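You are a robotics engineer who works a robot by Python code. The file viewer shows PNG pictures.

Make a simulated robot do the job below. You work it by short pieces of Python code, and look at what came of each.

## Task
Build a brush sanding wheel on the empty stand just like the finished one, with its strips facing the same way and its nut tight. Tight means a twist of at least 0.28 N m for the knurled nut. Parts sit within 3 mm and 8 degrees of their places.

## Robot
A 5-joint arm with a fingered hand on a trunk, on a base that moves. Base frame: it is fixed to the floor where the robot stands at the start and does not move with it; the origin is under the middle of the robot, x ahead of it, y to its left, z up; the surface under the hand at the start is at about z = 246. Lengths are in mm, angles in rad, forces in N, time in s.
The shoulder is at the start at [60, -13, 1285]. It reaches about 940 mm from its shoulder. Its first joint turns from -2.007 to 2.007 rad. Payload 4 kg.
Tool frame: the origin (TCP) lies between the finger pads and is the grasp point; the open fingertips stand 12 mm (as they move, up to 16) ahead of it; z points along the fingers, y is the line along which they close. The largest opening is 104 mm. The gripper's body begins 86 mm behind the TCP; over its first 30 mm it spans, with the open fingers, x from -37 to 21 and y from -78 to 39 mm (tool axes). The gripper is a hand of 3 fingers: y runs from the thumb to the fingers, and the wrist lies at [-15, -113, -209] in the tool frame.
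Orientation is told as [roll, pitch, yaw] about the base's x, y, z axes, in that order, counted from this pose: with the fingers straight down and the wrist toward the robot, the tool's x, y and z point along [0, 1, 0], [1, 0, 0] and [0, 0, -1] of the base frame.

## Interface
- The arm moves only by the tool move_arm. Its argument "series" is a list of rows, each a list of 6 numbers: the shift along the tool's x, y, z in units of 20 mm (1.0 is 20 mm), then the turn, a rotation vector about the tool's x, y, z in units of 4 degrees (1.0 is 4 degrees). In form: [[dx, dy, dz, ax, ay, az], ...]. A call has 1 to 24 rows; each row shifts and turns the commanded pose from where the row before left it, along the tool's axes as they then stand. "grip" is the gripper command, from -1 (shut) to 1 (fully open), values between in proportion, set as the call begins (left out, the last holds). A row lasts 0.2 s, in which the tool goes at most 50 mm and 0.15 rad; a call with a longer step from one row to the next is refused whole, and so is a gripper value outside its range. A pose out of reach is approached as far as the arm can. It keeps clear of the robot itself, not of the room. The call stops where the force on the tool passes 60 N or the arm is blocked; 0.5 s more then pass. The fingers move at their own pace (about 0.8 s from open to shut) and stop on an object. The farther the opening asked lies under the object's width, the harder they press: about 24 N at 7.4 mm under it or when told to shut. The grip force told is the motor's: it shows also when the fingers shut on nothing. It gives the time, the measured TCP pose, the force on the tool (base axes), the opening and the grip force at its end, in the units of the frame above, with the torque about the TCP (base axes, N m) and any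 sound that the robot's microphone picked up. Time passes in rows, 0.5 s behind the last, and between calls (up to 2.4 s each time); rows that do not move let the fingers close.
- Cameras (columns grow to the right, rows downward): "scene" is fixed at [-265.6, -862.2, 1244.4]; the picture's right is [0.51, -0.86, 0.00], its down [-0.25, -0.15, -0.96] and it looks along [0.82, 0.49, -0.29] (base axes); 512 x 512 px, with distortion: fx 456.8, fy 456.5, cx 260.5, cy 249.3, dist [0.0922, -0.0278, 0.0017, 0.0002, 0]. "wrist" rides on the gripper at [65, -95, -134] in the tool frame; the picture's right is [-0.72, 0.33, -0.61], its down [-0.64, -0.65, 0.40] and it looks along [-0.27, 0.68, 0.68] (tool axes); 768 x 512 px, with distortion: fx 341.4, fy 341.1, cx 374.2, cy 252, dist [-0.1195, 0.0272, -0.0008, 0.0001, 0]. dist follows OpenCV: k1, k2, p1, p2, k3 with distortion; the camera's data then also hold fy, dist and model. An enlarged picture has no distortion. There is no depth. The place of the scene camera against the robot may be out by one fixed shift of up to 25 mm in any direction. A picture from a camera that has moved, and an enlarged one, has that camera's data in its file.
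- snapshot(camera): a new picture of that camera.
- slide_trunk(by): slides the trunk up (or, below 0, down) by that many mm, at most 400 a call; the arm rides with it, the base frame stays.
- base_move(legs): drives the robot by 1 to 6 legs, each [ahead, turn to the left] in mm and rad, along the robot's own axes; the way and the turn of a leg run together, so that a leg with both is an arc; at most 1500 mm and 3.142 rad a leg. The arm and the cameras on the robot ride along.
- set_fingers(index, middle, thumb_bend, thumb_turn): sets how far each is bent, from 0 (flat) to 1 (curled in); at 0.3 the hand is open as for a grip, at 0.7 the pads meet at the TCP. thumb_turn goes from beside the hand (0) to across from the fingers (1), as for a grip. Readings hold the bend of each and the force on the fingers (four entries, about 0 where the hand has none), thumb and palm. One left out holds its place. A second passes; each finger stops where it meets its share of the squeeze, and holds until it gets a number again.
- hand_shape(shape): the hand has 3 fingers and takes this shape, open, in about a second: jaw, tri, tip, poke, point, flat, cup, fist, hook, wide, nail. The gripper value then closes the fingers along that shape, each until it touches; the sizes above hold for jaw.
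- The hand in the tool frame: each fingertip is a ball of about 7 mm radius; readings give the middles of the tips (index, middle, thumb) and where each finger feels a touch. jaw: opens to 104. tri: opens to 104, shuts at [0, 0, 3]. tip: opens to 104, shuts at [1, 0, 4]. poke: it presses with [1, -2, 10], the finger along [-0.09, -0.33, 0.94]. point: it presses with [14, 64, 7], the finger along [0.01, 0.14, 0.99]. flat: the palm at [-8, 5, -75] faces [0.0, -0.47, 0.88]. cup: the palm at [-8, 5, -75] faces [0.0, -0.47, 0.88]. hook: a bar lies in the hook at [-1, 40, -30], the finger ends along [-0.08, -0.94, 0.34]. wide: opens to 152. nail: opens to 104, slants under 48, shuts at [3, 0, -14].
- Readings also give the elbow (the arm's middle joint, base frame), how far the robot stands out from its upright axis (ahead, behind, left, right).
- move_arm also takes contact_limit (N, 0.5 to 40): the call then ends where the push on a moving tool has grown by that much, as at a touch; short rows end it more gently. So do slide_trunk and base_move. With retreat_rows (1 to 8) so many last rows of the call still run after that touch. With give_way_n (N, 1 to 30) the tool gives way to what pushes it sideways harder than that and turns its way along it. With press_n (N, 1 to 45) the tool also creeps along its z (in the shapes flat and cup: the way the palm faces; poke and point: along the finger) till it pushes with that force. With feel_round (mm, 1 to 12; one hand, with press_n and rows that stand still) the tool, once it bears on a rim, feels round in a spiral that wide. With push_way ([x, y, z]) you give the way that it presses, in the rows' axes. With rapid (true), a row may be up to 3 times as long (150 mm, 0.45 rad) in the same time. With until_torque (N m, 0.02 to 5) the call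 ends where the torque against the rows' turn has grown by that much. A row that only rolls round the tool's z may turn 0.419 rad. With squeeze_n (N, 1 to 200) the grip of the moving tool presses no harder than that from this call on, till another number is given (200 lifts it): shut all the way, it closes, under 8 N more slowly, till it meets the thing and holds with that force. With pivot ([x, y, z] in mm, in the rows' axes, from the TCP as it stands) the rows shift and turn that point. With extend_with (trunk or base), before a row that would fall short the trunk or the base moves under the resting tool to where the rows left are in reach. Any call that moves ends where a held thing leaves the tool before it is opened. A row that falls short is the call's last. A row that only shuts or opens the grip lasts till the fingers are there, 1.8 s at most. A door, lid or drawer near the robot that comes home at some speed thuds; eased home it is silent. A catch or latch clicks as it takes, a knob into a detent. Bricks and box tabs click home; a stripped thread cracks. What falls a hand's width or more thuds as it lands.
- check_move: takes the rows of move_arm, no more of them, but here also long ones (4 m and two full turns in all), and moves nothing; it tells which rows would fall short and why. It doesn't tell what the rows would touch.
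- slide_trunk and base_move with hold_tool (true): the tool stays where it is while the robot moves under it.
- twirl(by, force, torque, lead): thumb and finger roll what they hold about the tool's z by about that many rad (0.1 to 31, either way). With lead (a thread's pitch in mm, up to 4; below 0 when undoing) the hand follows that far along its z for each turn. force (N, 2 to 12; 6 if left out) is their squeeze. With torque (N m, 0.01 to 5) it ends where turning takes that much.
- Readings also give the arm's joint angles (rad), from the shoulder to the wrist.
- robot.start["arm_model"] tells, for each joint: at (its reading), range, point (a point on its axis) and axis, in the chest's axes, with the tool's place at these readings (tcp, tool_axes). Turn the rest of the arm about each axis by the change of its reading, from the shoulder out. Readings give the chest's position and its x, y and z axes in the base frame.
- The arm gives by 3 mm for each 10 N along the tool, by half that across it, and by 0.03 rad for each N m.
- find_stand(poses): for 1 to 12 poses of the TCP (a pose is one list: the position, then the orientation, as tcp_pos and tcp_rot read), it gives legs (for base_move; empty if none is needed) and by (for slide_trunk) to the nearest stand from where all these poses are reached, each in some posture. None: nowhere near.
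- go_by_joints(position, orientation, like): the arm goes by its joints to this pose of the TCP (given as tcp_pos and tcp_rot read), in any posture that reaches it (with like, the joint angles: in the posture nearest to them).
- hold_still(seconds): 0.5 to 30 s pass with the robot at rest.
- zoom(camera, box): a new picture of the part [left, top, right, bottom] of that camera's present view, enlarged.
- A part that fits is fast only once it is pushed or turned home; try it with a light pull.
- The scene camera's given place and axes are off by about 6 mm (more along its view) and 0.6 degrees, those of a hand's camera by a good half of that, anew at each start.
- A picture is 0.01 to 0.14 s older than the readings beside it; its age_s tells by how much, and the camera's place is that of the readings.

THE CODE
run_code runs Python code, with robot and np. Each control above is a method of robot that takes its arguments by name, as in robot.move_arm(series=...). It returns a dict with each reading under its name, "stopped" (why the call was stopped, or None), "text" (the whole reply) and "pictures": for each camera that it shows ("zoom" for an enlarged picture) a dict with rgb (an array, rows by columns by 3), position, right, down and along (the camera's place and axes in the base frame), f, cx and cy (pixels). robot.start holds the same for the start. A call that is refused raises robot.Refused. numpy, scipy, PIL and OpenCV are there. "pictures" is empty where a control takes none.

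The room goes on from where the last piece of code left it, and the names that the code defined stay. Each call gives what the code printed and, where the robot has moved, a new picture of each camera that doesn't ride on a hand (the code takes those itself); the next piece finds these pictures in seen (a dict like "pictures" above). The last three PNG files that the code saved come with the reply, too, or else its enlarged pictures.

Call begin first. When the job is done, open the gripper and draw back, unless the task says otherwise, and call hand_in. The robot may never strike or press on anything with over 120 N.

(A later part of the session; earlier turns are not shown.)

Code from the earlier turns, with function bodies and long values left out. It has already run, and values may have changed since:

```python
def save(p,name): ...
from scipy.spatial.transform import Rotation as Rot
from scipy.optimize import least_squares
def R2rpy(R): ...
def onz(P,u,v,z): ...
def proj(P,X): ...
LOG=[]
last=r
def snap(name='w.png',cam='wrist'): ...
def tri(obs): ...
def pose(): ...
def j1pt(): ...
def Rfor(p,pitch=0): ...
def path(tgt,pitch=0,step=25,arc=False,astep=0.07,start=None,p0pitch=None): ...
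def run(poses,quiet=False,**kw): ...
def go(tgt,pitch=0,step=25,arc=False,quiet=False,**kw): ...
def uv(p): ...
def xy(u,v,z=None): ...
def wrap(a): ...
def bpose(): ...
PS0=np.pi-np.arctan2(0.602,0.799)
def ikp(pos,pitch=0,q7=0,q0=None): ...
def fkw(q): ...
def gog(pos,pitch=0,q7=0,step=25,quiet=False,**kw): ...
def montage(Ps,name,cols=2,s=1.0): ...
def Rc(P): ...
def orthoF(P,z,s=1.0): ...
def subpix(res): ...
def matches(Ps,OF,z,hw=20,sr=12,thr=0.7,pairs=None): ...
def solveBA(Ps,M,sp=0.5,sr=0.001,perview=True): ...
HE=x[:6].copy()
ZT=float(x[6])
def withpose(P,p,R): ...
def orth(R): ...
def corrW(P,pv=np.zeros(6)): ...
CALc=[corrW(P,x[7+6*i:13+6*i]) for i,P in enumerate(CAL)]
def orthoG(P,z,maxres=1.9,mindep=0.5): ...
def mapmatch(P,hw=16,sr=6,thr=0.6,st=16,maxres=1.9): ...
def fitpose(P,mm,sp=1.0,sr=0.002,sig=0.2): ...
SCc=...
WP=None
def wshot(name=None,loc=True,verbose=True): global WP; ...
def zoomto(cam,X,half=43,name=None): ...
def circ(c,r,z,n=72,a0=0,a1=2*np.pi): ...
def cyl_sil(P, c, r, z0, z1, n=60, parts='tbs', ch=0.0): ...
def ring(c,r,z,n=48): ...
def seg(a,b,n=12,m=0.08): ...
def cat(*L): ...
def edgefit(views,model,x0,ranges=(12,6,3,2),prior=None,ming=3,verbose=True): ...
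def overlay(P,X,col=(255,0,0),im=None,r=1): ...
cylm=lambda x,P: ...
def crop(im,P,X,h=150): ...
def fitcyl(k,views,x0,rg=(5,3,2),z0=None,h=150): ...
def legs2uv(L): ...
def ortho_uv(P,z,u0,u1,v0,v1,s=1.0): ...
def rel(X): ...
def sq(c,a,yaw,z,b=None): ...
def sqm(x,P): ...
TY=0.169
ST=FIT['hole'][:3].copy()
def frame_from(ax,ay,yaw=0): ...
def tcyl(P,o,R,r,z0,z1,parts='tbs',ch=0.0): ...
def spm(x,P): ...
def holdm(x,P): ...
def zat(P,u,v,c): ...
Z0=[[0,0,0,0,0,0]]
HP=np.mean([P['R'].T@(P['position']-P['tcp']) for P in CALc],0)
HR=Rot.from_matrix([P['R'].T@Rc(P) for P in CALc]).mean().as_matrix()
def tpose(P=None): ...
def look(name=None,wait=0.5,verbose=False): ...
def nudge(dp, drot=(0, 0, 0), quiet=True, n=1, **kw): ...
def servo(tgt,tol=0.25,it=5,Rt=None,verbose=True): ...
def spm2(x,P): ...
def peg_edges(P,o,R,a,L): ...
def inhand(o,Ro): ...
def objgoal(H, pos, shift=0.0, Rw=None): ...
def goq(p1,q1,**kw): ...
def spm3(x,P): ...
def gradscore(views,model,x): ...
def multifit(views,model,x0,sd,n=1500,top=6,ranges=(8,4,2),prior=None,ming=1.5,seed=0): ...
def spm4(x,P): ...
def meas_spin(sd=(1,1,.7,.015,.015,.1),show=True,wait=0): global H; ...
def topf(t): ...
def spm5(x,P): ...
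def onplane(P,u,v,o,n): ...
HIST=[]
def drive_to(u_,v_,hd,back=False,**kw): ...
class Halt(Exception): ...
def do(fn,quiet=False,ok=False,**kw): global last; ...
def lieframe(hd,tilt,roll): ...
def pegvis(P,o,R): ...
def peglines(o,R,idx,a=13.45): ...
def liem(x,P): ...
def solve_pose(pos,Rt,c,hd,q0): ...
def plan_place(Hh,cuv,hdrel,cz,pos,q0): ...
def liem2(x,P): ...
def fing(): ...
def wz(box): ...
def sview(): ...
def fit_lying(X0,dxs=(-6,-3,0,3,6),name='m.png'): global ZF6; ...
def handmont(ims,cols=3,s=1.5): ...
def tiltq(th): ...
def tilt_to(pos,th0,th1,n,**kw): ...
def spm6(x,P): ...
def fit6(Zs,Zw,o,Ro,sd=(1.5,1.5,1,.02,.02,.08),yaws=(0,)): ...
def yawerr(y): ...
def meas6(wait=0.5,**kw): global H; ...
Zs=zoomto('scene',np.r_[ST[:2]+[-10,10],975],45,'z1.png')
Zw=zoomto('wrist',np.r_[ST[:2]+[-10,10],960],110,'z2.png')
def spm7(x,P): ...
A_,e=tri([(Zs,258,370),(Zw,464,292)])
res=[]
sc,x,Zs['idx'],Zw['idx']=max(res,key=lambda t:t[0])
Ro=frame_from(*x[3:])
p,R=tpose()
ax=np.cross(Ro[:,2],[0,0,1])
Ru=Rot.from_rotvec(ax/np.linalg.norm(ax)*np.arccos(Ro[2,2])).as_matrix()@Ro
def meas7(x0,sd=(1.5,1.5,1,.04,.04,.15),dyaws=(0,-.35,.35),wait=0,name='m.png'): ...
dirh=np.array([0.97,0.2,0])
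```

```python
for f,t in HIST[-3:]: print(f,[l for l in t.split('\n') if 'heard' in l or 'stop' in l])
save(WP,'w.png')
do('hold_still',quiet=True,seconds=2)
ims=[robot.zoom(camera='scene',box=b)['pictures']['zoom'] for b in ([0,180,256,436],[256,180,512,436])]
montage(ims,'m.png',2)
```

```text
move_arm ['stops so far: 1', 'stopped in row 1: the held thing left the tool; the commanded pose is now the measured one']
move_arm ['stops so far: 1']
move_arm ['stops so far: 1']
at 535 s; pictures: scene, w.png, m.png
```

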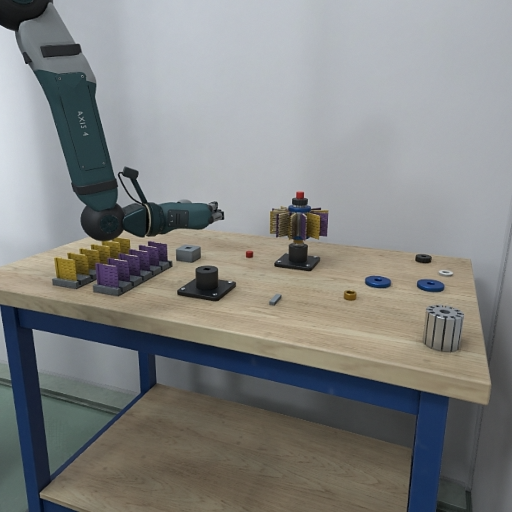

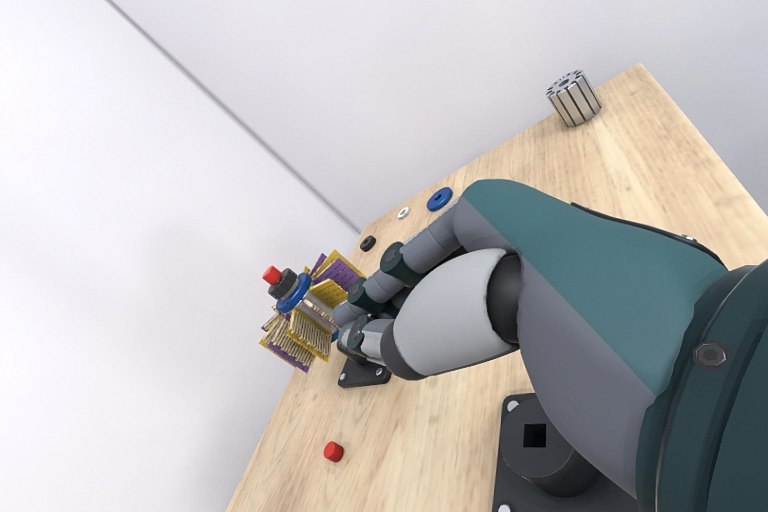

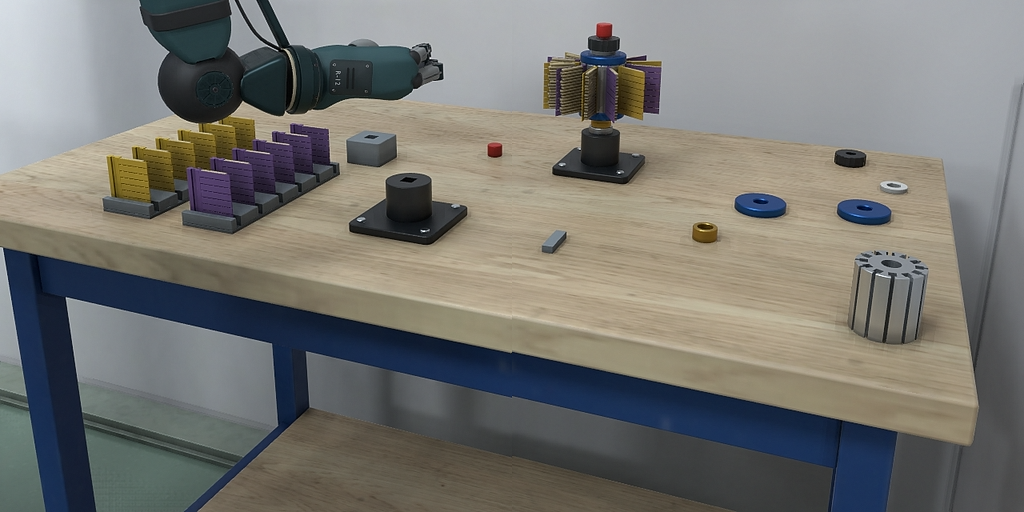

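```python
q=last['joint angles']; a=q[1]+q[3]+q[5]-PS0
r=gog(pose()[0]+[-30,0,90],a,q[6],quiet=True,grip=1.0,squeeze_n=200)
r=gog(xy(330,-330,1130),0.2,0,quiet=True)
r=gog(xy(170,-350,1080),0.5,0); do('hold_still',quiet=True,seconds=0.5)
PF1=wshot('w1.png',loc=False)
```

```text
t 544.6 stop None pos [227.0, -317.8, 1082.5] rot [0.0, 0.508, -0.787] F [-0.2, -0.2, 0.3] M [0.02, -0.03, 0.01] w 100.6 gf 0.0 q [1.255, 0.621, 0.0, 1.97, 0.0, 0.412, -0.002] base [-151.8, -41.4, 0.463]
at 545 s; pictures: scene, w1.png
```

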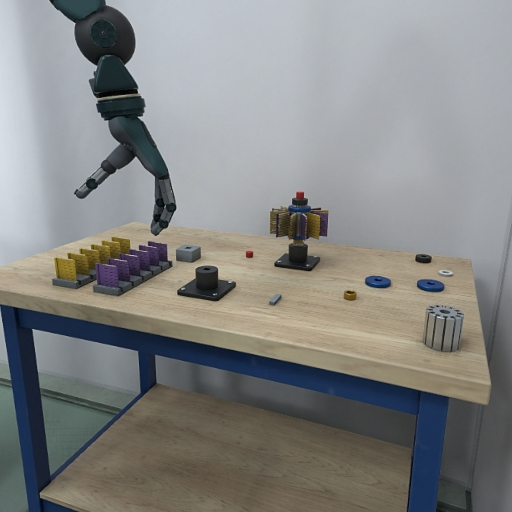

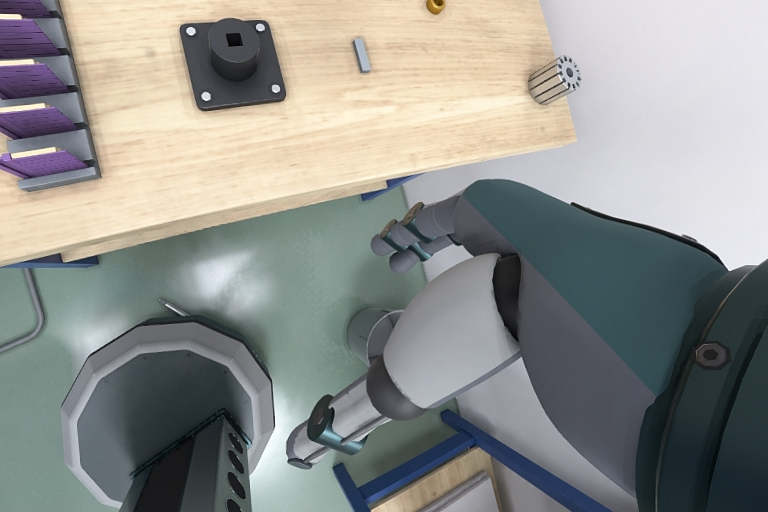

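```python
print(uv(onz(PF1,160,299,7)),uv(onz(PF1,188,315,11)),uv(bpose()),bpose()[2]-TY)
do('base_move',legs=[[-30,0]]); do('base_move',legs=[[-200,0]])
r=gog(xy(110,-230,1030),0.4,0); do('hold_still',quiet=True,seconds=0.5)
PF1=wshot('w1.png',loc=False); Z=zoomto('wrist',xy(110,-100,10),60,'z1.png')
```

```text
[181.498 -40.895] [ 106.169 -109.221] [-156.601  -15.278] 0.29400000000000004
t 546.6 stop None pos [200.5, -330.0, 1081.5] rot [-0.001, 0.507, -0.786] F [0.2, 0.7, 0.3] M [-0.01, 0.0, 0.02] w 100.6 gf 0.0 q [1.255, 0.618, 0.0, 1.972, 0.0, 0.41, -0.003] base [-176.6, -51.5, 0.463]
t 548.0 stop None pos [15.0, -423.3, 1082.4] rot [0.001, 0.506, -0.786] F [-1.3, -0.6, -1.1] M [0.03, -0.03, -0.02] w 100.6 gf 0.0 q [1.255, 0.62, 0.0, 1.974, 0.0, 0.41, -0.003] base [-360.2, -143.9, 0.466]
t 550.7 stop None pos [149.4, -207.8, 1028.0] rot [0.0, 0.401, -0.229] F [-0.5, 0.0, -0.1] M [-0.01, -0.01, 0.03] w 100.6 gf 0.0 q [0.693, 0.745, 0.0, 1.967, 0.0, 0.185, 0.0] base [-359.8, -143.7, 0.466]
at 551 s; pictures: scene, w1.png, z1.png
```

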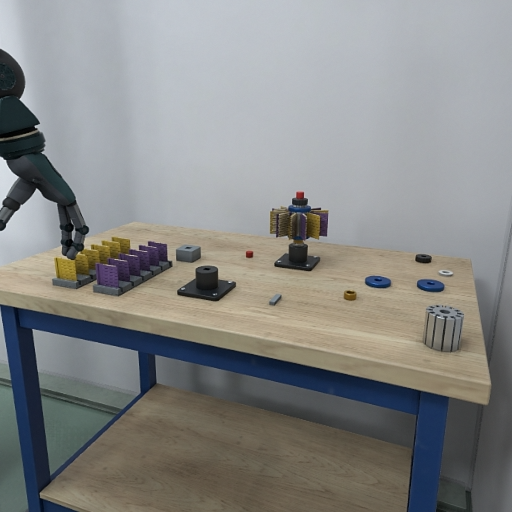

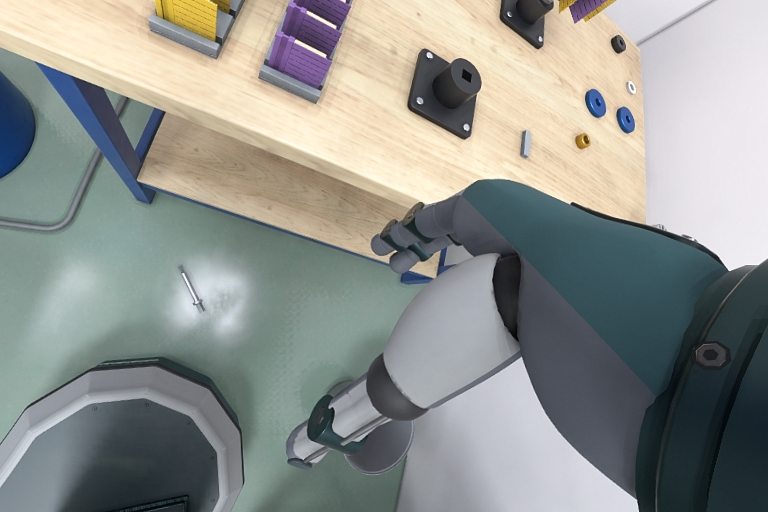

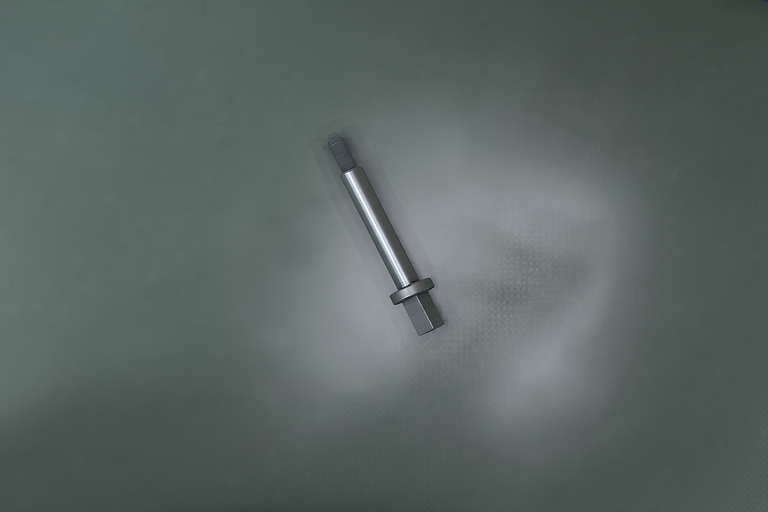

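```python
A_=onz(Z,413,291,15.5); B_=onz(Z,336,137,7); d=B_-A_; hd=np.arctan2(d[1],d[0]); print(uv(A_),uv(B_),np.linalg.norm(d),hd-TY)
j=j1pt(); ims=[]
for a in (0.9,1.7):
    t=np.r_[j[:2]+400*np.array([np.cos(a+TY),np.sin(a+TY)]),1080]
    r=run(path(t,0.4,arc=True)); do('hold_still',quiet=True,seconds=0.5); ims.append(wshot(None,loc=False))
montage(ims+[ortho_uv(P,0,-900,500,-300,1300,0.36) for P in ims],'m.png',2)
```

```text
[  83.518 -119.18 ] [181.252 -34.013] 129.9142060594984 0.716798220822068
t 556.4 stop None pos [-113.3, 231.7, 1079.7] rot [-0.002, 0.398, 1.032] F [0.3, -0.2, 0.7] M [-0.02, -0.01, 0.04] w 100.6 gf 0.1 q [-0.569, 0.508, 0.0, 2.218, 0.0, 0.168, 0.002] base [-359.8, -143.7, 0.466]
t 560.5 stop None pos [-423.6, 263.1, 1081.0] rot [0.002, 0.403, 1.83] F [-0.4, -0.5, 0.6] M [0.0, -0.01, -0.01] w 100.6 gf 0.1 q [-1.374, 0.508, 0.0, 2.211, 0.0, 0.178, 0.007] base [-359.8, -143.7, 0.466]
at 561 s; pictures: scene, m.png
```

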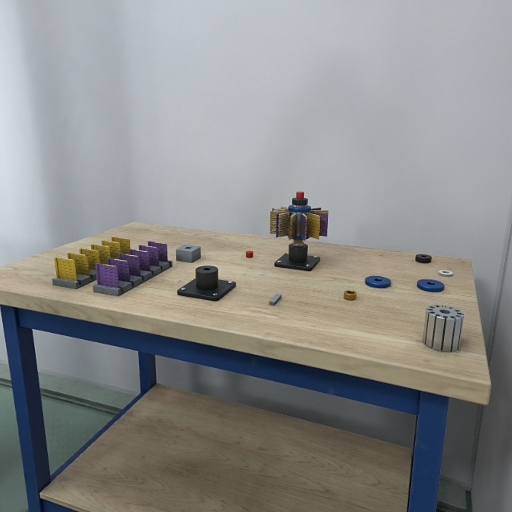

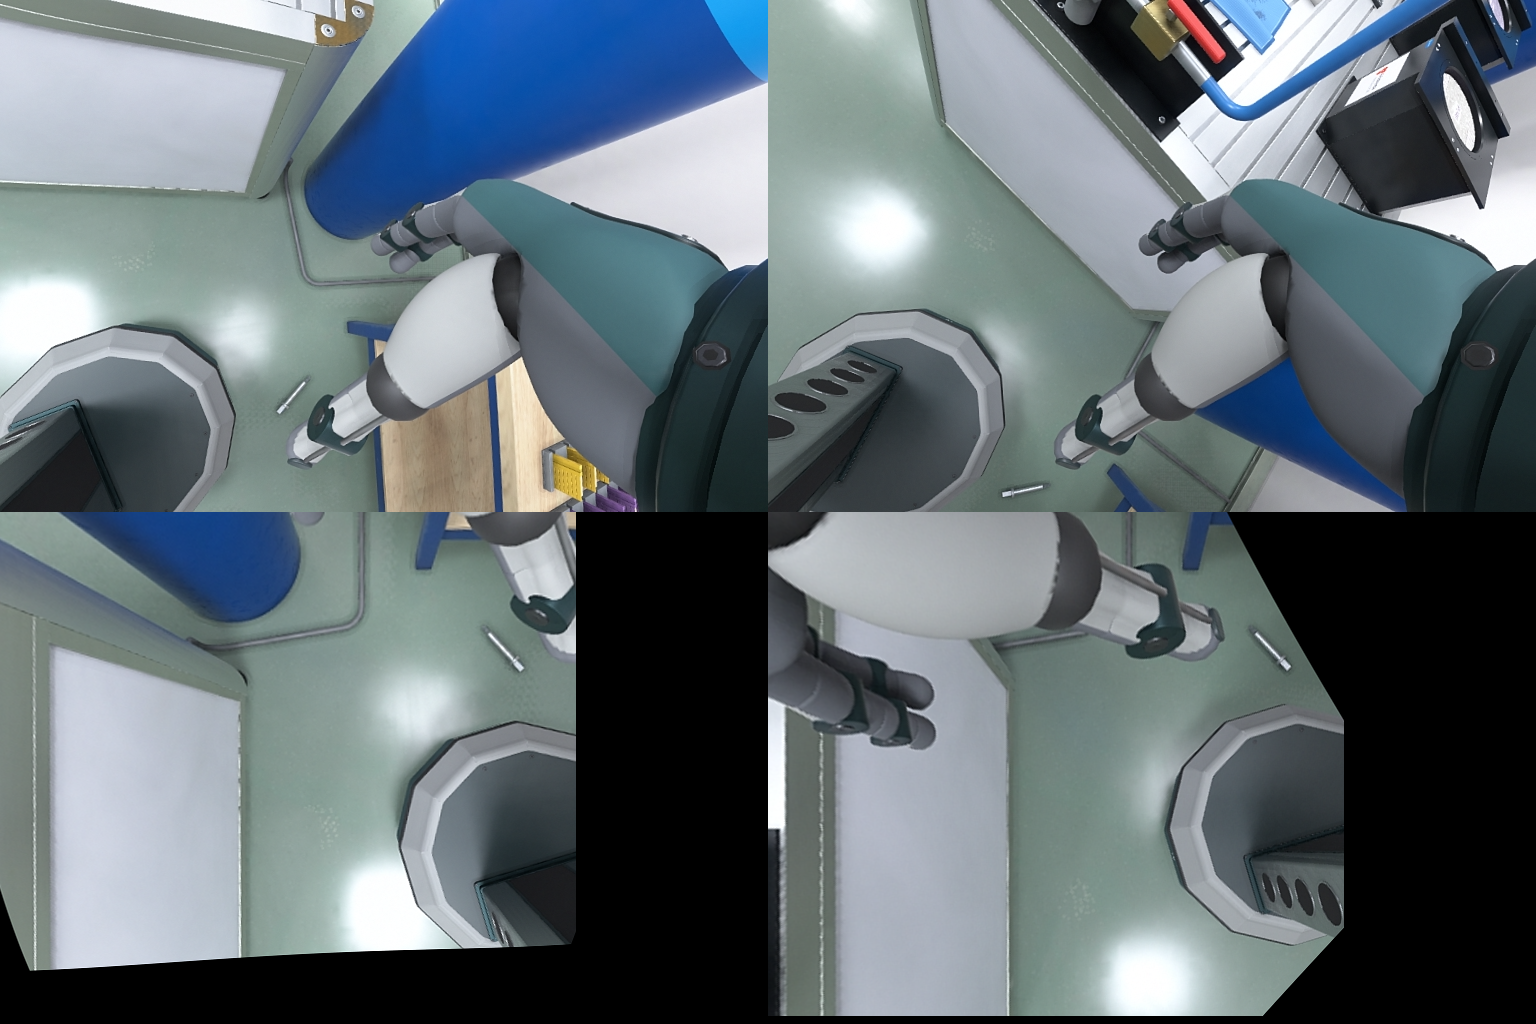

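```python
t=xy(110,-130,1060); r=run(path(t,0.1,arc=True))
do('slide_trunk',quiet=True,by=-380); do('slide_trunk',quiet=True,by=-370)
do('hand_shape',quiet=True,shape='poke'); print(last['fingertips'])
c=uv(A_)
def arcpt(a,z,R_=100): return xy(c[0]+R_*np.cos(a),c[1]+R_*np.sin(a),z)
r=go(arcpt(0.45,120),0,quiet=True); r=go(arcpt(0.45,14.5),0,step=15,contact_limit=4)
r=run([(arcpt(a,14.5),Rfor(arcpt(a,14.5))) for a in np.linspace(0.48,1.40,24)]); fing()
r=go(arcpt(1.3,40),0,quiet=True)
do('hand_shape',quiet=True,shape='tri')
r=gog(xy(100,-130,135),0.2,0); do('hold_still',quiet=True,seconds=1)
PF1=wshot('w1.png',loc=False)
```

```text
t 569.2 stop None pos [132.5, -107.9, 1059.1] rot [0.001, 0.098, -0.011] F [-0.1, 0.1, -0.5] M [0.02, -0.02, 0.03] w 100.6 gf 0.0 q [0.473, 0.581, 0.0, 2.299, 0.0, -0.284, 0.0] base [-359.8, -143.7, 0.466]
[[2.1, 2.7, 4.1], [-9.0, -3.1, -41.5], [11.6, 1.6, -39.4]]
t 588.8 stop None pos [182.3, -44.1, 15.0] rot [0.0, 0.005, 0.12] F [-1.3, 0.2, 0.0] M [0.0, -0.04, -0.02] w 0.0 gf 0.0 q [0.344, 1.52, 0.0, 1.618, 0.0, -0.639, 0.0] base [-359.8, -143.7, 0.466]
t 594.1 stop None pos [104.5, -4.1, 13.5] rot [0.0, -0.009, 0.238] F [0.5, 0.7, -0.1] M [0.04, -0.02, 0.0] w 0.0 gf 0.0 q [0.227, 1.525, 0.0, 1.812, 0.0, -0.848, 0.0] base [-359.8, -143.7, 0.466]
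    0.0 [[1.9, -0.8, 3.3], [-9.3, -3.7, -46.6], [5.8, -2.6, -40.7]] [0.3, 0.0, 0.0, 0.0, 0.0, 0.0] None None
t 597.7 stop None pos [118.4, -108.8, 134.9] rot [0.002, 0.197, -0.018] F [-0.2, 0.1, 0.4] M [-0.01, 0.03, 0.0] w 103.0 gf 0.0 q [0.478, 1.107, 0.0, 2.047, 0.0, -0.461, 0.005] base [-359.8, -143.7, 0.466]
at 599 s; pictures: scene, w1.png
```

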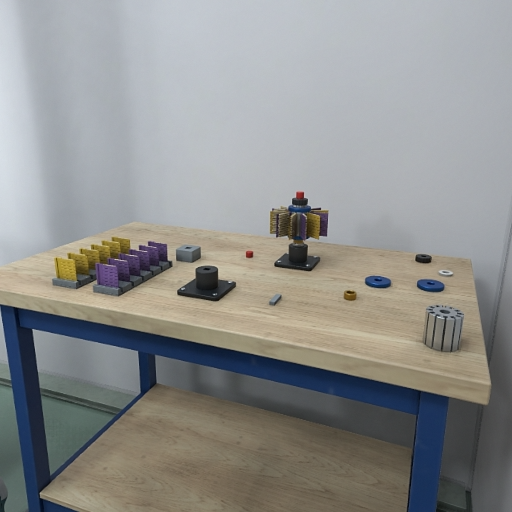

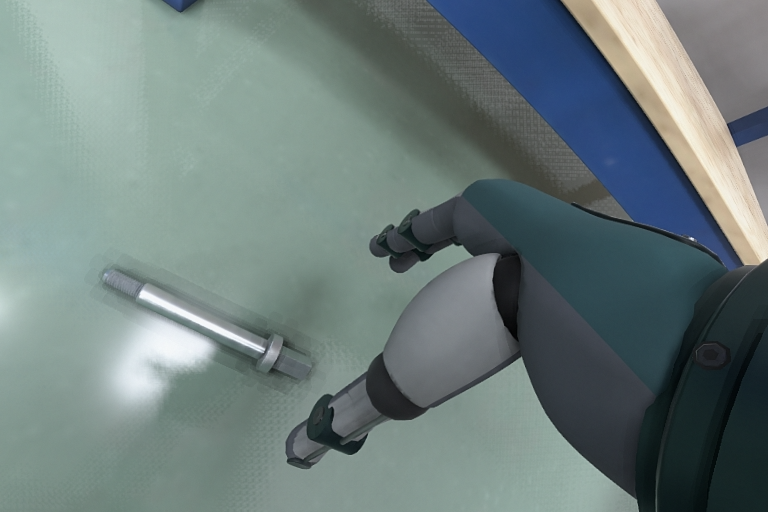

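```python
A_=onz(PF1,271,353,15.5); B_=onz(PF1,105,274,7); d=B_-A_; hd=np.arctan2(d[1],d[0]); print(uv(A_),uv(B_),np.linalg.norm(d),hd-TY)
xl=fit_lying(np.r_[A_[:2]-3*d[:2]/132,15.5,hd,-0.068,0])
def plan_floor(xl):
    Rs=lieframe(*xl[3:]); gp=xl[:3]+Rs[:,2]*43
    q,e=ikp(gp,0,-0.115); pg,Rg=fkw(q); print(uv(gp),np.linalg.norm((gp-j1pt())[:2]),q,e,Rg[:,0],Rs[:,2])
    Rs2=Rot.from_rotvec(np.cross(Rs[:,2],Rg[:,0])).as_matrix()@Rs
    Hh=(np.array([-43,0,0]),Rg.T@Rs2)
    for v_ in (200,100,0,-150,-280):
        print(v_,plan_place(Hh,(-95,v_),-np.pi/2,1350,np.r_[ST[:2],ST[2]+29],[-1.2,1.3,0,2.0,0,-1.7,1.57]))
    return gp
gp=plan_floor(xl)
```

```text
[  84.702 -121.619] [86.265  9.222] 131.12634227617403 1.558850126478041
fit [ 103.837 -106.29     1.724] n 129 med px 0.26
[ 103.91  -106.303   15.5      1.725   -0.068   -0.648] 7.418516809301445
[ 85.174 -79.369] 405.37917667813144 [ 0.358  1.529  0.     1.852  0.    -0.885 -0.115] 5.6192386262165935e-12 [-0.196  0.978 -0.069] [-0.153  0.986 -0.068]
200 (np.float64(0.7747310038672235), array([-0.778,  1.667,  1.126, -1.222,  1.571]), np.float64(0.0), array([ 249.091, -209.671]), 107)
100 (np.float64(-0.6896484963594363), array([-0.884,  1.593,  1.403, -1.425,  1.571]), np.float64(0.0), array([ 234.979, -230.697]), 107)
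0 (np.float64(-0.5617294096174293), array([-1.012,  1.565,  1.589, -1.582,  1.571]), np.float64(0.0), array([ 221.09 , -257.775]), 107)
-150 (np.float64(-0.327505288186239), array([-1.246,  1.562,  1.749, -1.74 ,  1.571]), np.float64(0.0), array([ 205.028, -311.041]), 107)
-280 (np.float64(-0.092587989561974), array([-1.481,  1.567,  1.796, -1.792,  1.571]), np.float64(0.0), array([ 201.778, -366.744]), 107)
at 599 s; pictures: scene, m.png
```

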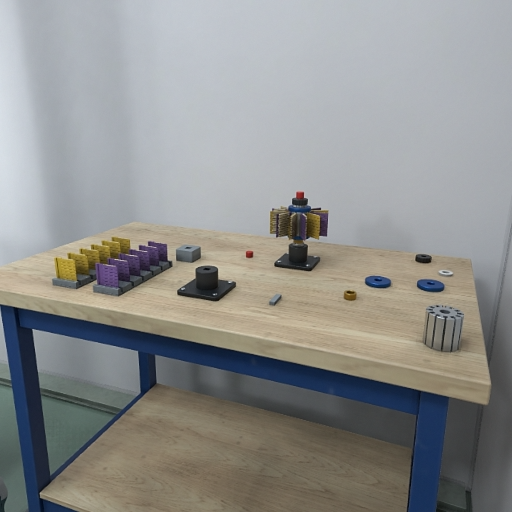

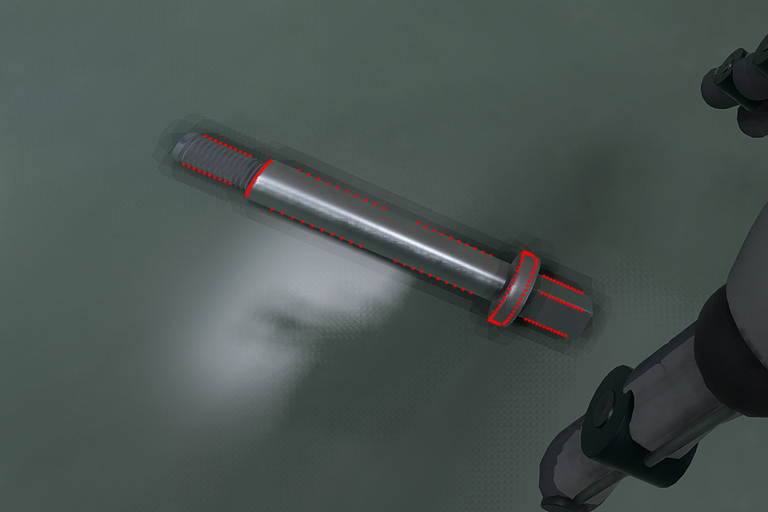

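```python
do('base_move',quiet=True,legs=[[-18,0]])
def roll_rod(xl,travel):
    Rs=lieframe(*xl[3:]); g=xl[:3]+Rs[:,2]*50
    do('move_arm',quiet=True,series=Z0*2,grip=-0.25)
    fy=np.mean([t[1] for t in last['fingertips'][:2]])
    yax=np.array([np.sin(xl[3]),-np.cos(xl[3]),0])
    t0=g-yax*(fy+0.2*travel)
    gog(np.r_[t0[:2],42],0,-0.115,step=15,quiet=True)
    nudge([0,0,-16],n=12,contact_limit=2.5,ok=True); fing()
    nudge([0,0,-0.7]); nudge(yax*travel,n=8); fing()
    nudge([0,0,6],n=6)
    gog(xy(100,-130,135),0.2,0,quiet=True,grip=0.5)
roll_rod(xl,9.5)
xl=fit_lying(xl+[6,1,0,0.02,0,0]); gp=plan_floor(xl)
```

```text
EXTRA move_arm {'stopped in row 11': "the force on the tool changed by as much as was asked; the commanded pose now lies on the row's line, as far along as the tool got"}
    39.3 [[8.9, 25.7, 3.8], [-8.5, 26.7, 4.5], [-0.2, -27.0, 2.8]] [0.6, 0.3, 0.0, 0.0, 0.0, 0.1] [[4.9, 27.7, 11.4], [-12.5, 24.9, 12.5], None] None
    38.0 [[9.8, 25.4, 4.6], [-8.5, 26.7, 4.5], [-0.2, -27.0, 2.8]] [2.9, 0.9, 0.0, 0.1, 0.1, 0.0] [[13.3, 28.2, 11.5], [-13.1, 24.4, 12.8], None] None
fit [ 114.16  -104.818    1.766] n 137 med px 0.26
[ 114.104 -104.814   15.5      1.765   -0.068   -0.036] 8.0
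[ 93.77  -79.625] 431.7827321684739 [ 0.339  1.519  0.     1.788  0.    -0.811 -0.115] 1.0319898820229259e-11 [-0.215  0.974 -0.069] [-0.192  0.979 -0.068]
200 (np.float64(-0.18500730247869168), array([-0.778,  1.667,  1.126, -1.222,  1.571]), np.float64(0.0), array([ 249.091, -209.671]), 107)
100 (np.float64(-0.07859051189147359), array([-0.884,  1.593,  1.403, -1.425,  1.571]), np.float64(0.0), array([ 234.979, -230.697]), 107)
0 (np.float64(0.04932853851432095), array([-1.012,  1.565,  1.589, -1.582,  1.571]), np.float64(0.0), array([ 221.09 , -257.775]), 107)
-150 (np.float64(0.28355261441739854), array([-1.246,  1.562,  1.749, -1.74 ,  1.571]), np.float64(0.0), array([ 205.029, -311.041]), 107)
-280 (np.float64(0.5184698957836531), array([-1.481,  1.567,  1.796, -1.792,  1.571]), np.float64(0.0), array([ 201.778, -366.744]), 107)
at 613 s; pictures: scene, m.png
```

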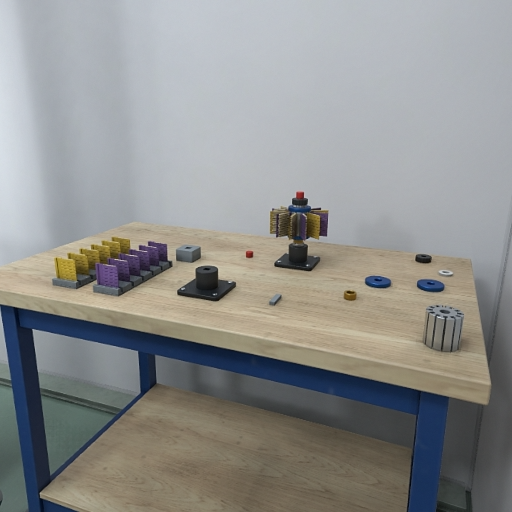

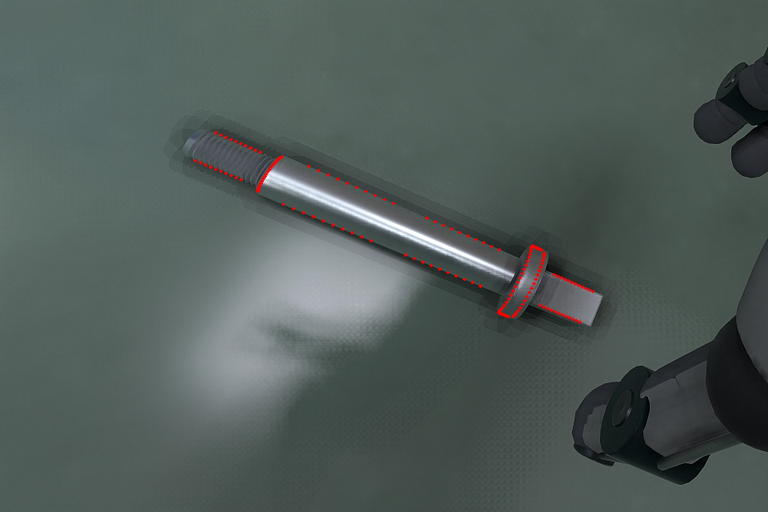

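```python
def toolcam(P):
    return withpose(P,HP,HR)
def rodm(x,P):
    d=np.array([1,x[2],x[3]]);d/=np.linalg.norm(d); o=np.array([0,x[0],x[1]]); a=np.cross(d,[0,0,1]);a/=np.linalg.norm(a); R=np.stack([a,np.cross(d,a),d],1)
    return cat(tcyl(P,o,R,7.95,12,58,'s'),tcyl(P,o,R,7.95,16,55,'s'),tcyl(P,o,R,5.6,66,86,'s'))
import io,contextlib
def rod_in_hand(P,y0=-1.5,dy=0.0):
    T=toolcam(P); m=lambda x,P:rodm([y0,x[0],dy,x[1]],P)
    with contextlib.redirect_stdout(io.StringIO()): x=multifit([T],m,[0,0],[4,.1],n=300,top=3,ranges=(4,2))
    return x,gradscore([T],m,x),overlay(T,m(x,T)[0],r=0.6)
outs=[]
for i,P in enumerate(LOG):
    if i>len(LOG)-45:
        x,s,im=rod_in_hand(P)
        if s>5.0: print(i,P['tcp'],x,round(s,1)); outs.append(im[170:470,190:530])
montage(outs[-15:],'m.png',5)
```

```text
67 [ 477.3 -273.4 1024.6] [-4.385  0.118] 5.3
68 [ 477.3 -273.4 1024.6] [-1.418  0.077] 5.0
69 [ 477.2 -273.3 1024.6] [ 1.363 -0.152] 5.3
78 [ 148.4 -220.7   35.5] [12.529  0.082] 6.3
79 [ 150.7 -221.7   13.7] [-4.563 -0.057] 6.1
82 [ 148.9 -210.5   14.2] [-3.274 -0.035] 7.8
83 [ 147.5 -209.5   38.2] [-1.623 -0.061] 7.1
84 [ 147.5 -209.5   38.2] [-2.236 -0.073] 7.1
85 [ 147.5 -209.5   38.2] [-1.598 -0.125] 6.5
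88 [  78.3 -100.3   12.4] [-3.178  0.115] 8.0
89 [ 77.4 -99.7  38.8] [-2.841  0.082] 7.0
90 [ 77.6 -99.7  38.9] [-2.824  0.081] 7.1
91 [ 77.6 -99.7  38.9] [-2.924  0.083] 7.1
92 [ 77.5 -99.7  38.9] [-2.313  0.05 ] 7.0
93 [ 77.5 -99.7  38.9] [-2.054  0.054] 7.0
94 [206.2 -75.8 104.1] [-2.198  0.073] 5.1
95 [215.2 -75.3 105.8] [-2.375  0.093] 6.7
96 [215.3 -76.5 104.6] [-1.977  0.046] 6.7
97 [205.  -75.  106.2] [-2.519  0.01 ] 5.7
98 [ 215.3 -247.8 1020. ] [-3.048  0.007] 8.0
at 613 s; pictures: m.png
```

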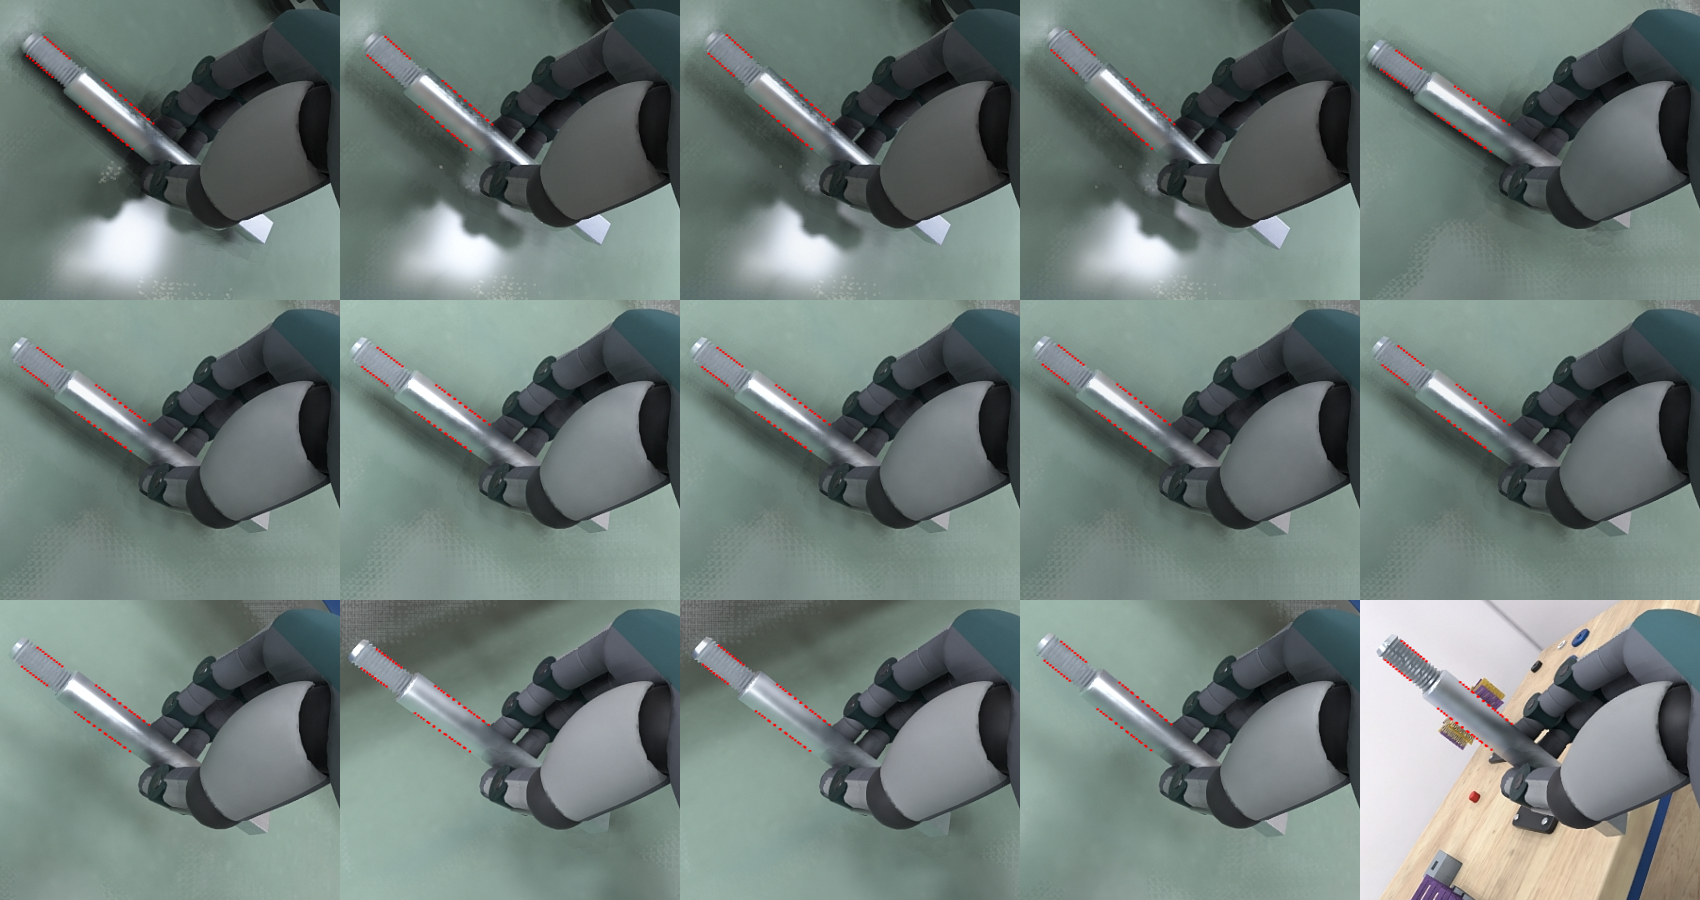

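```python
LOC=[]
for i,P in enumerate(LOG):
    if P['tcp'][2]<900 or P['tcp'][0]<200: continue
    if LOC and np.linalg.norm(P['tcp']-LOC[-1]['tcp'])<8: continue
    Q=corrW(P); mm=mapmatch(Q,sr=7,st=24)
    if len(mm)<30: continue
    Q=fitpose(Q,mm,sp=3,sr=.005); Q['i']=i; LOC.append(Q)
print(len(LOC))
def f(x):
    e=[]
    for Q in LOC:
        raw=LOG[Q['i']]; Rr=orth(Rc(raw))
        # use both the TCP reading and the reported camera pose
        e.append((Rot.from_rotvec(x[6:9]/1000).apply(Q['position']-[550,-300,1000])+[550,-300,1000]+x[3:6]-(Q['tcp']+Q['R']@x[:3]))/0.8)
        e.append((Rot.from_rotvec(x[6:9]/1000).apply(Q['position']-[550,-300,1000])+[550,-300,1000]+x[3:6]-(raw['position']+Rr@x[9:12]))/0.8)
        e.append(Rot.from_matrix(Rot.from_rotvec(x[6:9]/1000).as_matrix()@Rc(Q)@(Rr@Rot.from_rotvec(x[12:15]/1000).as_matrix()).T).as_rotvec()/0.0012)
    return np.concatenate(e)
s=least_squares(f,np.r_[HP,np.zeros(6),HE]); sd=np.sqrt(np.diag(np.linalg.inv(s.jac.T@s.jac)))
print(s.x,sd,sep='\n'); print(HP,HE)
for Q,e in zip(LOC,s.fun.reshape(-1,9)): print(Q['i'],Q['tcp'],R2rpy(Q['R']),e[:6]*.8)
```

```text
code18:23: RuntimeWarning: overflow encountered in cast
  q=proj(P,W).reshape(X.shape+(2,)).astype(np.float32)
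30
[  64.675  -89.952 -136.286    0.356   -0.367   -2.641   -0.542    0.647    0.328    2.159   -2.833    2.924    2.551   -0.675    2.86 ]
[0.254 0.302 0.29  0.25  0.269 0.292 0.386 0.402 0.431 0.223 0.209 0.383 0.364 0.341 0.543]
[  64.664  -91.052 -138.932] [ 3.184 -3.279  0.526  3.153 -0.732  3.699]
3 [ 231.4 -495.8 1148.6] [-0.002  0.001 -0.855] [-0.298  0.319  1.698 -0.125  0.389  0.562]
4 [ 415.8 -499.1 1119.6] [ 0.     0.002 -0.619] [ 0.016 -0.415  1.318 -0.205 -0.14  -0.097]
5 [ 554.5 -599.3 1121.4] [-0.002  0.002 -0.619] [-0.901 -0.417  0.441 -1.261  1.284  1.199]
6 [ 572.1 -536.4 1129.8] [ 0.12   0.261 -0.801] [-0.041  0.569  0.728  0.131 -0.263  0.713]
7 [ 551.  -396.2 1130. ] [-0.14   0.318 -0.013] [-0.659  0.508  0.733 -0.434 -0.924  0.973]
8 [ 460.3 -350.6 1111.1] [-0.005  0.002 -0.348] [-0.479 -0.183 -0.124 -0.497 -0.416  0.134]
9 [ 585.3 -360.9 1130. ] [ 0.295  0.059 -0.719] [ 1.711  0.227  0.305  0.422 -0.38  -0.293]
10 [ 614.5 -285.7 1130.4] [-0.001  0.451 -0.184] [-0.558 -0.138  0.634  0.441  1.035 -0.411]
11 [ 557.8 -192.5 1120.8] [-0.253  0.155  0.372] [-0.442 -1.003 -0.027 -1.268  1.004 -0.161]
12 [ 434.5 -182.9 1110.3] [ 0.238  0.036 -0.391] [ 0.471  0.724 -1.011  0.002 -0.127 -1.262]
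13 [ 398.3  -86.8 1098.6] [ 0.    -0.003  0.149] [ 0.407 -0.536  0.339 -0.633  0.057 -0.142]
14 [ 432.9  -50.9 1100.6] [ 0.128  0.429 -0.255] [ 0.801  0.067 -0.009  1.739 -1.462 -0.552]
15 [ 401.4 -269.9 1089.6] [-0.293  0.283  0.384] [-1.052 -0.582 -0.112  0.515  0.202 -0.657]
16 [ 472.1 -409.3 1088.9] [ 0.325  0.306 -1.116] [-1.098 -0.755  0.382  0.85  -0.07  -0.079]
17 [ 478.3 -448.1  980.2] [ 0.006 -0.001 -0.501] [-0.003 -0.355 -0.457 -0.792  1.27   0.043]
18 [ 540.8 -520.4  960.1] [ 0.     0.303 -0.54 ] [ 0.086 -0.233  0.348  0.294  0.025 -0.634]
20 [ 667.1 -369.9 1121.2] [-0.001  0.105 -0.278] [ 0.35   0.831  0.796 -1.018  0.04   0.199]
23 [ 489.3 -325.1 1000.7] [ 0.001  0.096 -0.296] [ 0.081 -0.737  0.558  0.338 -0.462 -0.748]
24 [ 591.9 -158.  1070.4] [-0.001  0.003  0.001] [-0.063  0.425  0.224 -0.325  0.758 -0.169]
25 [ 506.3 -339.6 1049.3] [ 0.    -0.003 -0.309] [-0.771  0.489  0.557  1.04  -0.537 -0.138]
29 [ 642.1  -96.  1086.7] [-0.     0.001  0.01 ] [ 0.846 -0.096 -1.446 -0.37  -0.041  0.452]
30 [ 641.9  -95.1 1038.7] [-0.     0.001  0.01 ] [ 0.58  -0.653  0.895  0.864  0.8   -0.011]
55 [644.1 -94.8 965.1] [-0.     0.001  0.01 ] [ 0.629 -0.449 -0.994 -0.188  0.293 -0.499]
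60 [ 640.8  -95.2 1014.7] [-0.001  0.002  0.011] [ 1.627 -0.102 -0.357 -1.319 -0.311  0.261]
61 [ 491.7 -273.8 1016.6] [-0.047 -0.03  -0.006] [-0.339  0.407 -0.491  0.154 -0.392 -0.908]
67 [ 477.3 -273.4 1024.6] [-0.213  0.218 -0.16 ] [-0.734  0.333  0.459  1.496  0.977 -0.58 ]
98 [ 215.3 -247.8 1020. ] [ 1.573  0.004 -1.186] [ 0.865 -0.547  0.334 -0.714 -1.122 -0.2  ]
99 [ 493.7 -273.8 1037.4] [ 1.485  0.057 -1.399] [ 2.132 -0.379 -0.151 -1.05   0.41  -1.898]
100 [ 519.6 -271.3 1029.9] [ 1.489  0.056 -1.38 ] [ 0.446 -0.321  1.036  0.296 -0.315 -0.715]
101 [ 227.3 -317.9 1082.7] [-0.001  0.505 -0.788] [-1.197  1.182 -0.601 -0.8    0.235 -0.384]
at 613 s; pictures: none, as the robot has not moved
```

```python
dz=np.array([0,0,-2.64]); ZT-=2.64; SCc=withpose(SCc,SCc['position']+dz,Rc(SCc)); ST=ST+dz
CALc=[withpose(P,P['position']+dz,Rc(P)) for P in CALc]
HP=s.x[:3].copy(); HE=np.r_[s.x[9:12],HE[3:]]
import warnings; warnings.filterwarnings('ignore')
xl=fit_lying(np.r_[xl[:2],14.9,xl[3:]],name='m0.png'); gp=plan_floor(xl)
gp=gp+1.5*np.array([np.sin(xl[3]),-np.cos(xl[3]),0])
r=gog(np.r_[gp[:2],32],0.0,-0.113,step=15,grip=-0.3)
do('hold_still',quiet=True,seconds=0.5)
e=gp-pose()[0]; print(e)
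r=nudge([e[0],e[1],-13],n=4,quiet=False,contact_limit=3,ok=True)
r=nudge([0,0,-9],n=9,quiet=False,contact_limit=2.5,ok=True); fing()
r=nudge([0,0,2.3],n=2,quiet=False)
r=do('move_arm',series=Z0*8,grip=-1,squeeze_n=9); fing()
def mon():
    P=snap(None); y0=(np.mean([t[1] for t in last['fingertips'][:2]])+last['fingertips'][2][1])/2
    x,s_,im=rod_in_hand(P); print('rod z,tilt',x,'y0',round(y0,1),last['finger forces'][:5],last['time_s']); return im[170:470,190:530]
ims=[mon()]
r=nudge([0,0,25],n=6,quiet=False); ims.append(mon())
for i in range(2):
    nudge([0,0,30],n=3); nudge([0,0,-30],n=3); ims.append(mon())
montage(ims,'m.png',4)
```

```text
fit [ 114.326 -104.649    1.767] n 136 med px 0.26
[ 114.269 -104.666   14.9      1.766   -0.068   -0.046] 8.0
[ 93.932 -79.509] 431.9421381597807 [ 0.339  1.521  0.     1.786  0.    -0.811 -0.115] 1.1986719065664896e-11 [-0.215  0.974 -0.069] [-0.193  0.979 -0.068]
200 (np.float64(-0.19551203471948275), array([-0.778,  1.676,  1.115, -1.22 ,  1.571]), np.float64(0.0), array([ 249.091, -209.671]), 107)
100 (np.float64(-0.08909523813754083), array([-0.884,  1.601,  1.394, -1.424,  1.571]), np.float64(0.0), array([ 234.979, -230.697]), 107)
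0 (np.float64(0.03882383454535887), array([-1.012,  1.572,  1.58 , -1.581,  1.571]), np.float64(0.0), array([ 221.09 , -257.775]), 107)
-150 (np.float64(0.2730479875474523), array([-1.246,  1.57 ,  1.741, -1.74 ,  1.571]), np.float64(0.0), array([ 205.029, -311.041]), 107)
-280 (np.float64(0.5079653769210746), array([-1.481,  1.575,  1.788, -1.791,  1.571]), np.float64(0.0), array([ 201.778, -366.744]), 107)
t 615.3 stop None pos [108.0, -61.9, 33.1] rot [-0.065, 0.0, 0.212] F [-0.2, 0.1, -0.2] M [-0.01, -0.01, -0.02] w 35.5 gf 0.1 q [0.34, 1.461, 0.0, 1.845, 0.0, -0.81, -0.112] base [-377.0, -155.1, 0.464]
[ -0.462  -0.187 -20.922]
t 616.9 stop None pos [107.2, -62.9, 20.0] rot [-0.065, 0.001, 0.212] F [-0.4, 0.6, 0.5] M [-0.02, -0.02, -0.01] w 35.4 gf 0.1 q [0.342, 1.499, 0.0, 1.805, 0.0, -0.808, -0.11] base [-377.0, -155.1, 0.464]
EXTRA move_arm {'stopped in row 9': "the force on the tool changed by as much as was asked; the commanded pose now lies on the row's line, as far along as the tool got"}
t 619.5 stop stopped in row 9: the force on the tool changed by as much as was asked; the commanded pose now lies on the row's line, as far along as the tool got pos [107.9, -62.7, 12.7] rot [-0.065, 0.0, 0.212] F [-0.2, 0.3, 0.5] M [-0.03, -0.01, 0.03] w 37.3 gf 0.0 q [0.34, 1.52, 0.0, 1.782, 0.0, -0.808, -0.11] base [-377.0, -155.1, 0.464]
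    37.3 [[9.0, 24.7, 2.9], [-9.1, 25.0, 4.1], [0.1, -26.1, 3.5]] [0.1, 0.0, 0.0, 0.0, 0.0, 0.1] None None
t 620.1 stop None pos [107.9, -62.8, 15.1] rot [-0.065, 0.0, 0.212] F [-0.1, 1.2, 0.1] M [0.0, -0.03, 0.0] w 37.3 gf 0.1 q [0.342, 1.515, 0.0, 1.791, 0.0, -0.812, -0.112] base [-377.0, -155.1, 0.464]
t 622.9 stop None pos [107.8, -62.9, 14.7] rot [-0.065, 0.0, 0.212] F [-0.3, 0.1, -0.2] M [-0.01, 0.0, 0.0] w 11.2 gf 8.3 q [0.342, 1.515, 0.0, 1.791, 0.0, -0.812, -0.112] base [-377.0, -155.1, 0.464]
    11.2 [[9.1, 9.4, 3.5], [-8.9, 9.3, 3.1], [-0.6, -16.6, 2.7]] [4.7, 2.9, 0.1, 0.1, 7.8, 0.0] [[8.8, 3.5, 4.6], [-8.3, 3.4, 3.0], [0.0, -12.0, 2.8]] [-0.07, 0.14, 0.04]
rod z,tilt [3.784 0.028] y0 -3.6 [4.7, 2.9, 0.1, 0.1, 7.8] 622.9
t 624.5 stop None pos [107.7, -61.8, 39.6] rot [-0.065, 0.0, 0.212] F [0.0, 0.0, -2.6] M [-0.01, 0.01, 0.0] w 11.2 gf 8.8 q [0.34, 1.443, 0.0, 1.864, 0.0, -0.812, -0.11] base [-377.0, -155.1, 0.464]
rod z,tilt [ 4.658 -0.021] y0 -3.4 [4.8, 2.8, 0.0, 0.0, 7.4] 624.5
rod z,tilt [4.72  0.005] y0 -3.9 [4.2, 3.5, 0.0, 0.0, 7.6] 626.4
rod z,tilt [ 4.571 -0.013] y0 -3.9 [4.4, 3.6, 0.0, 0.1, 8.0] 628.4
at 628 s; pictures: scene, m0.png, m.png
```

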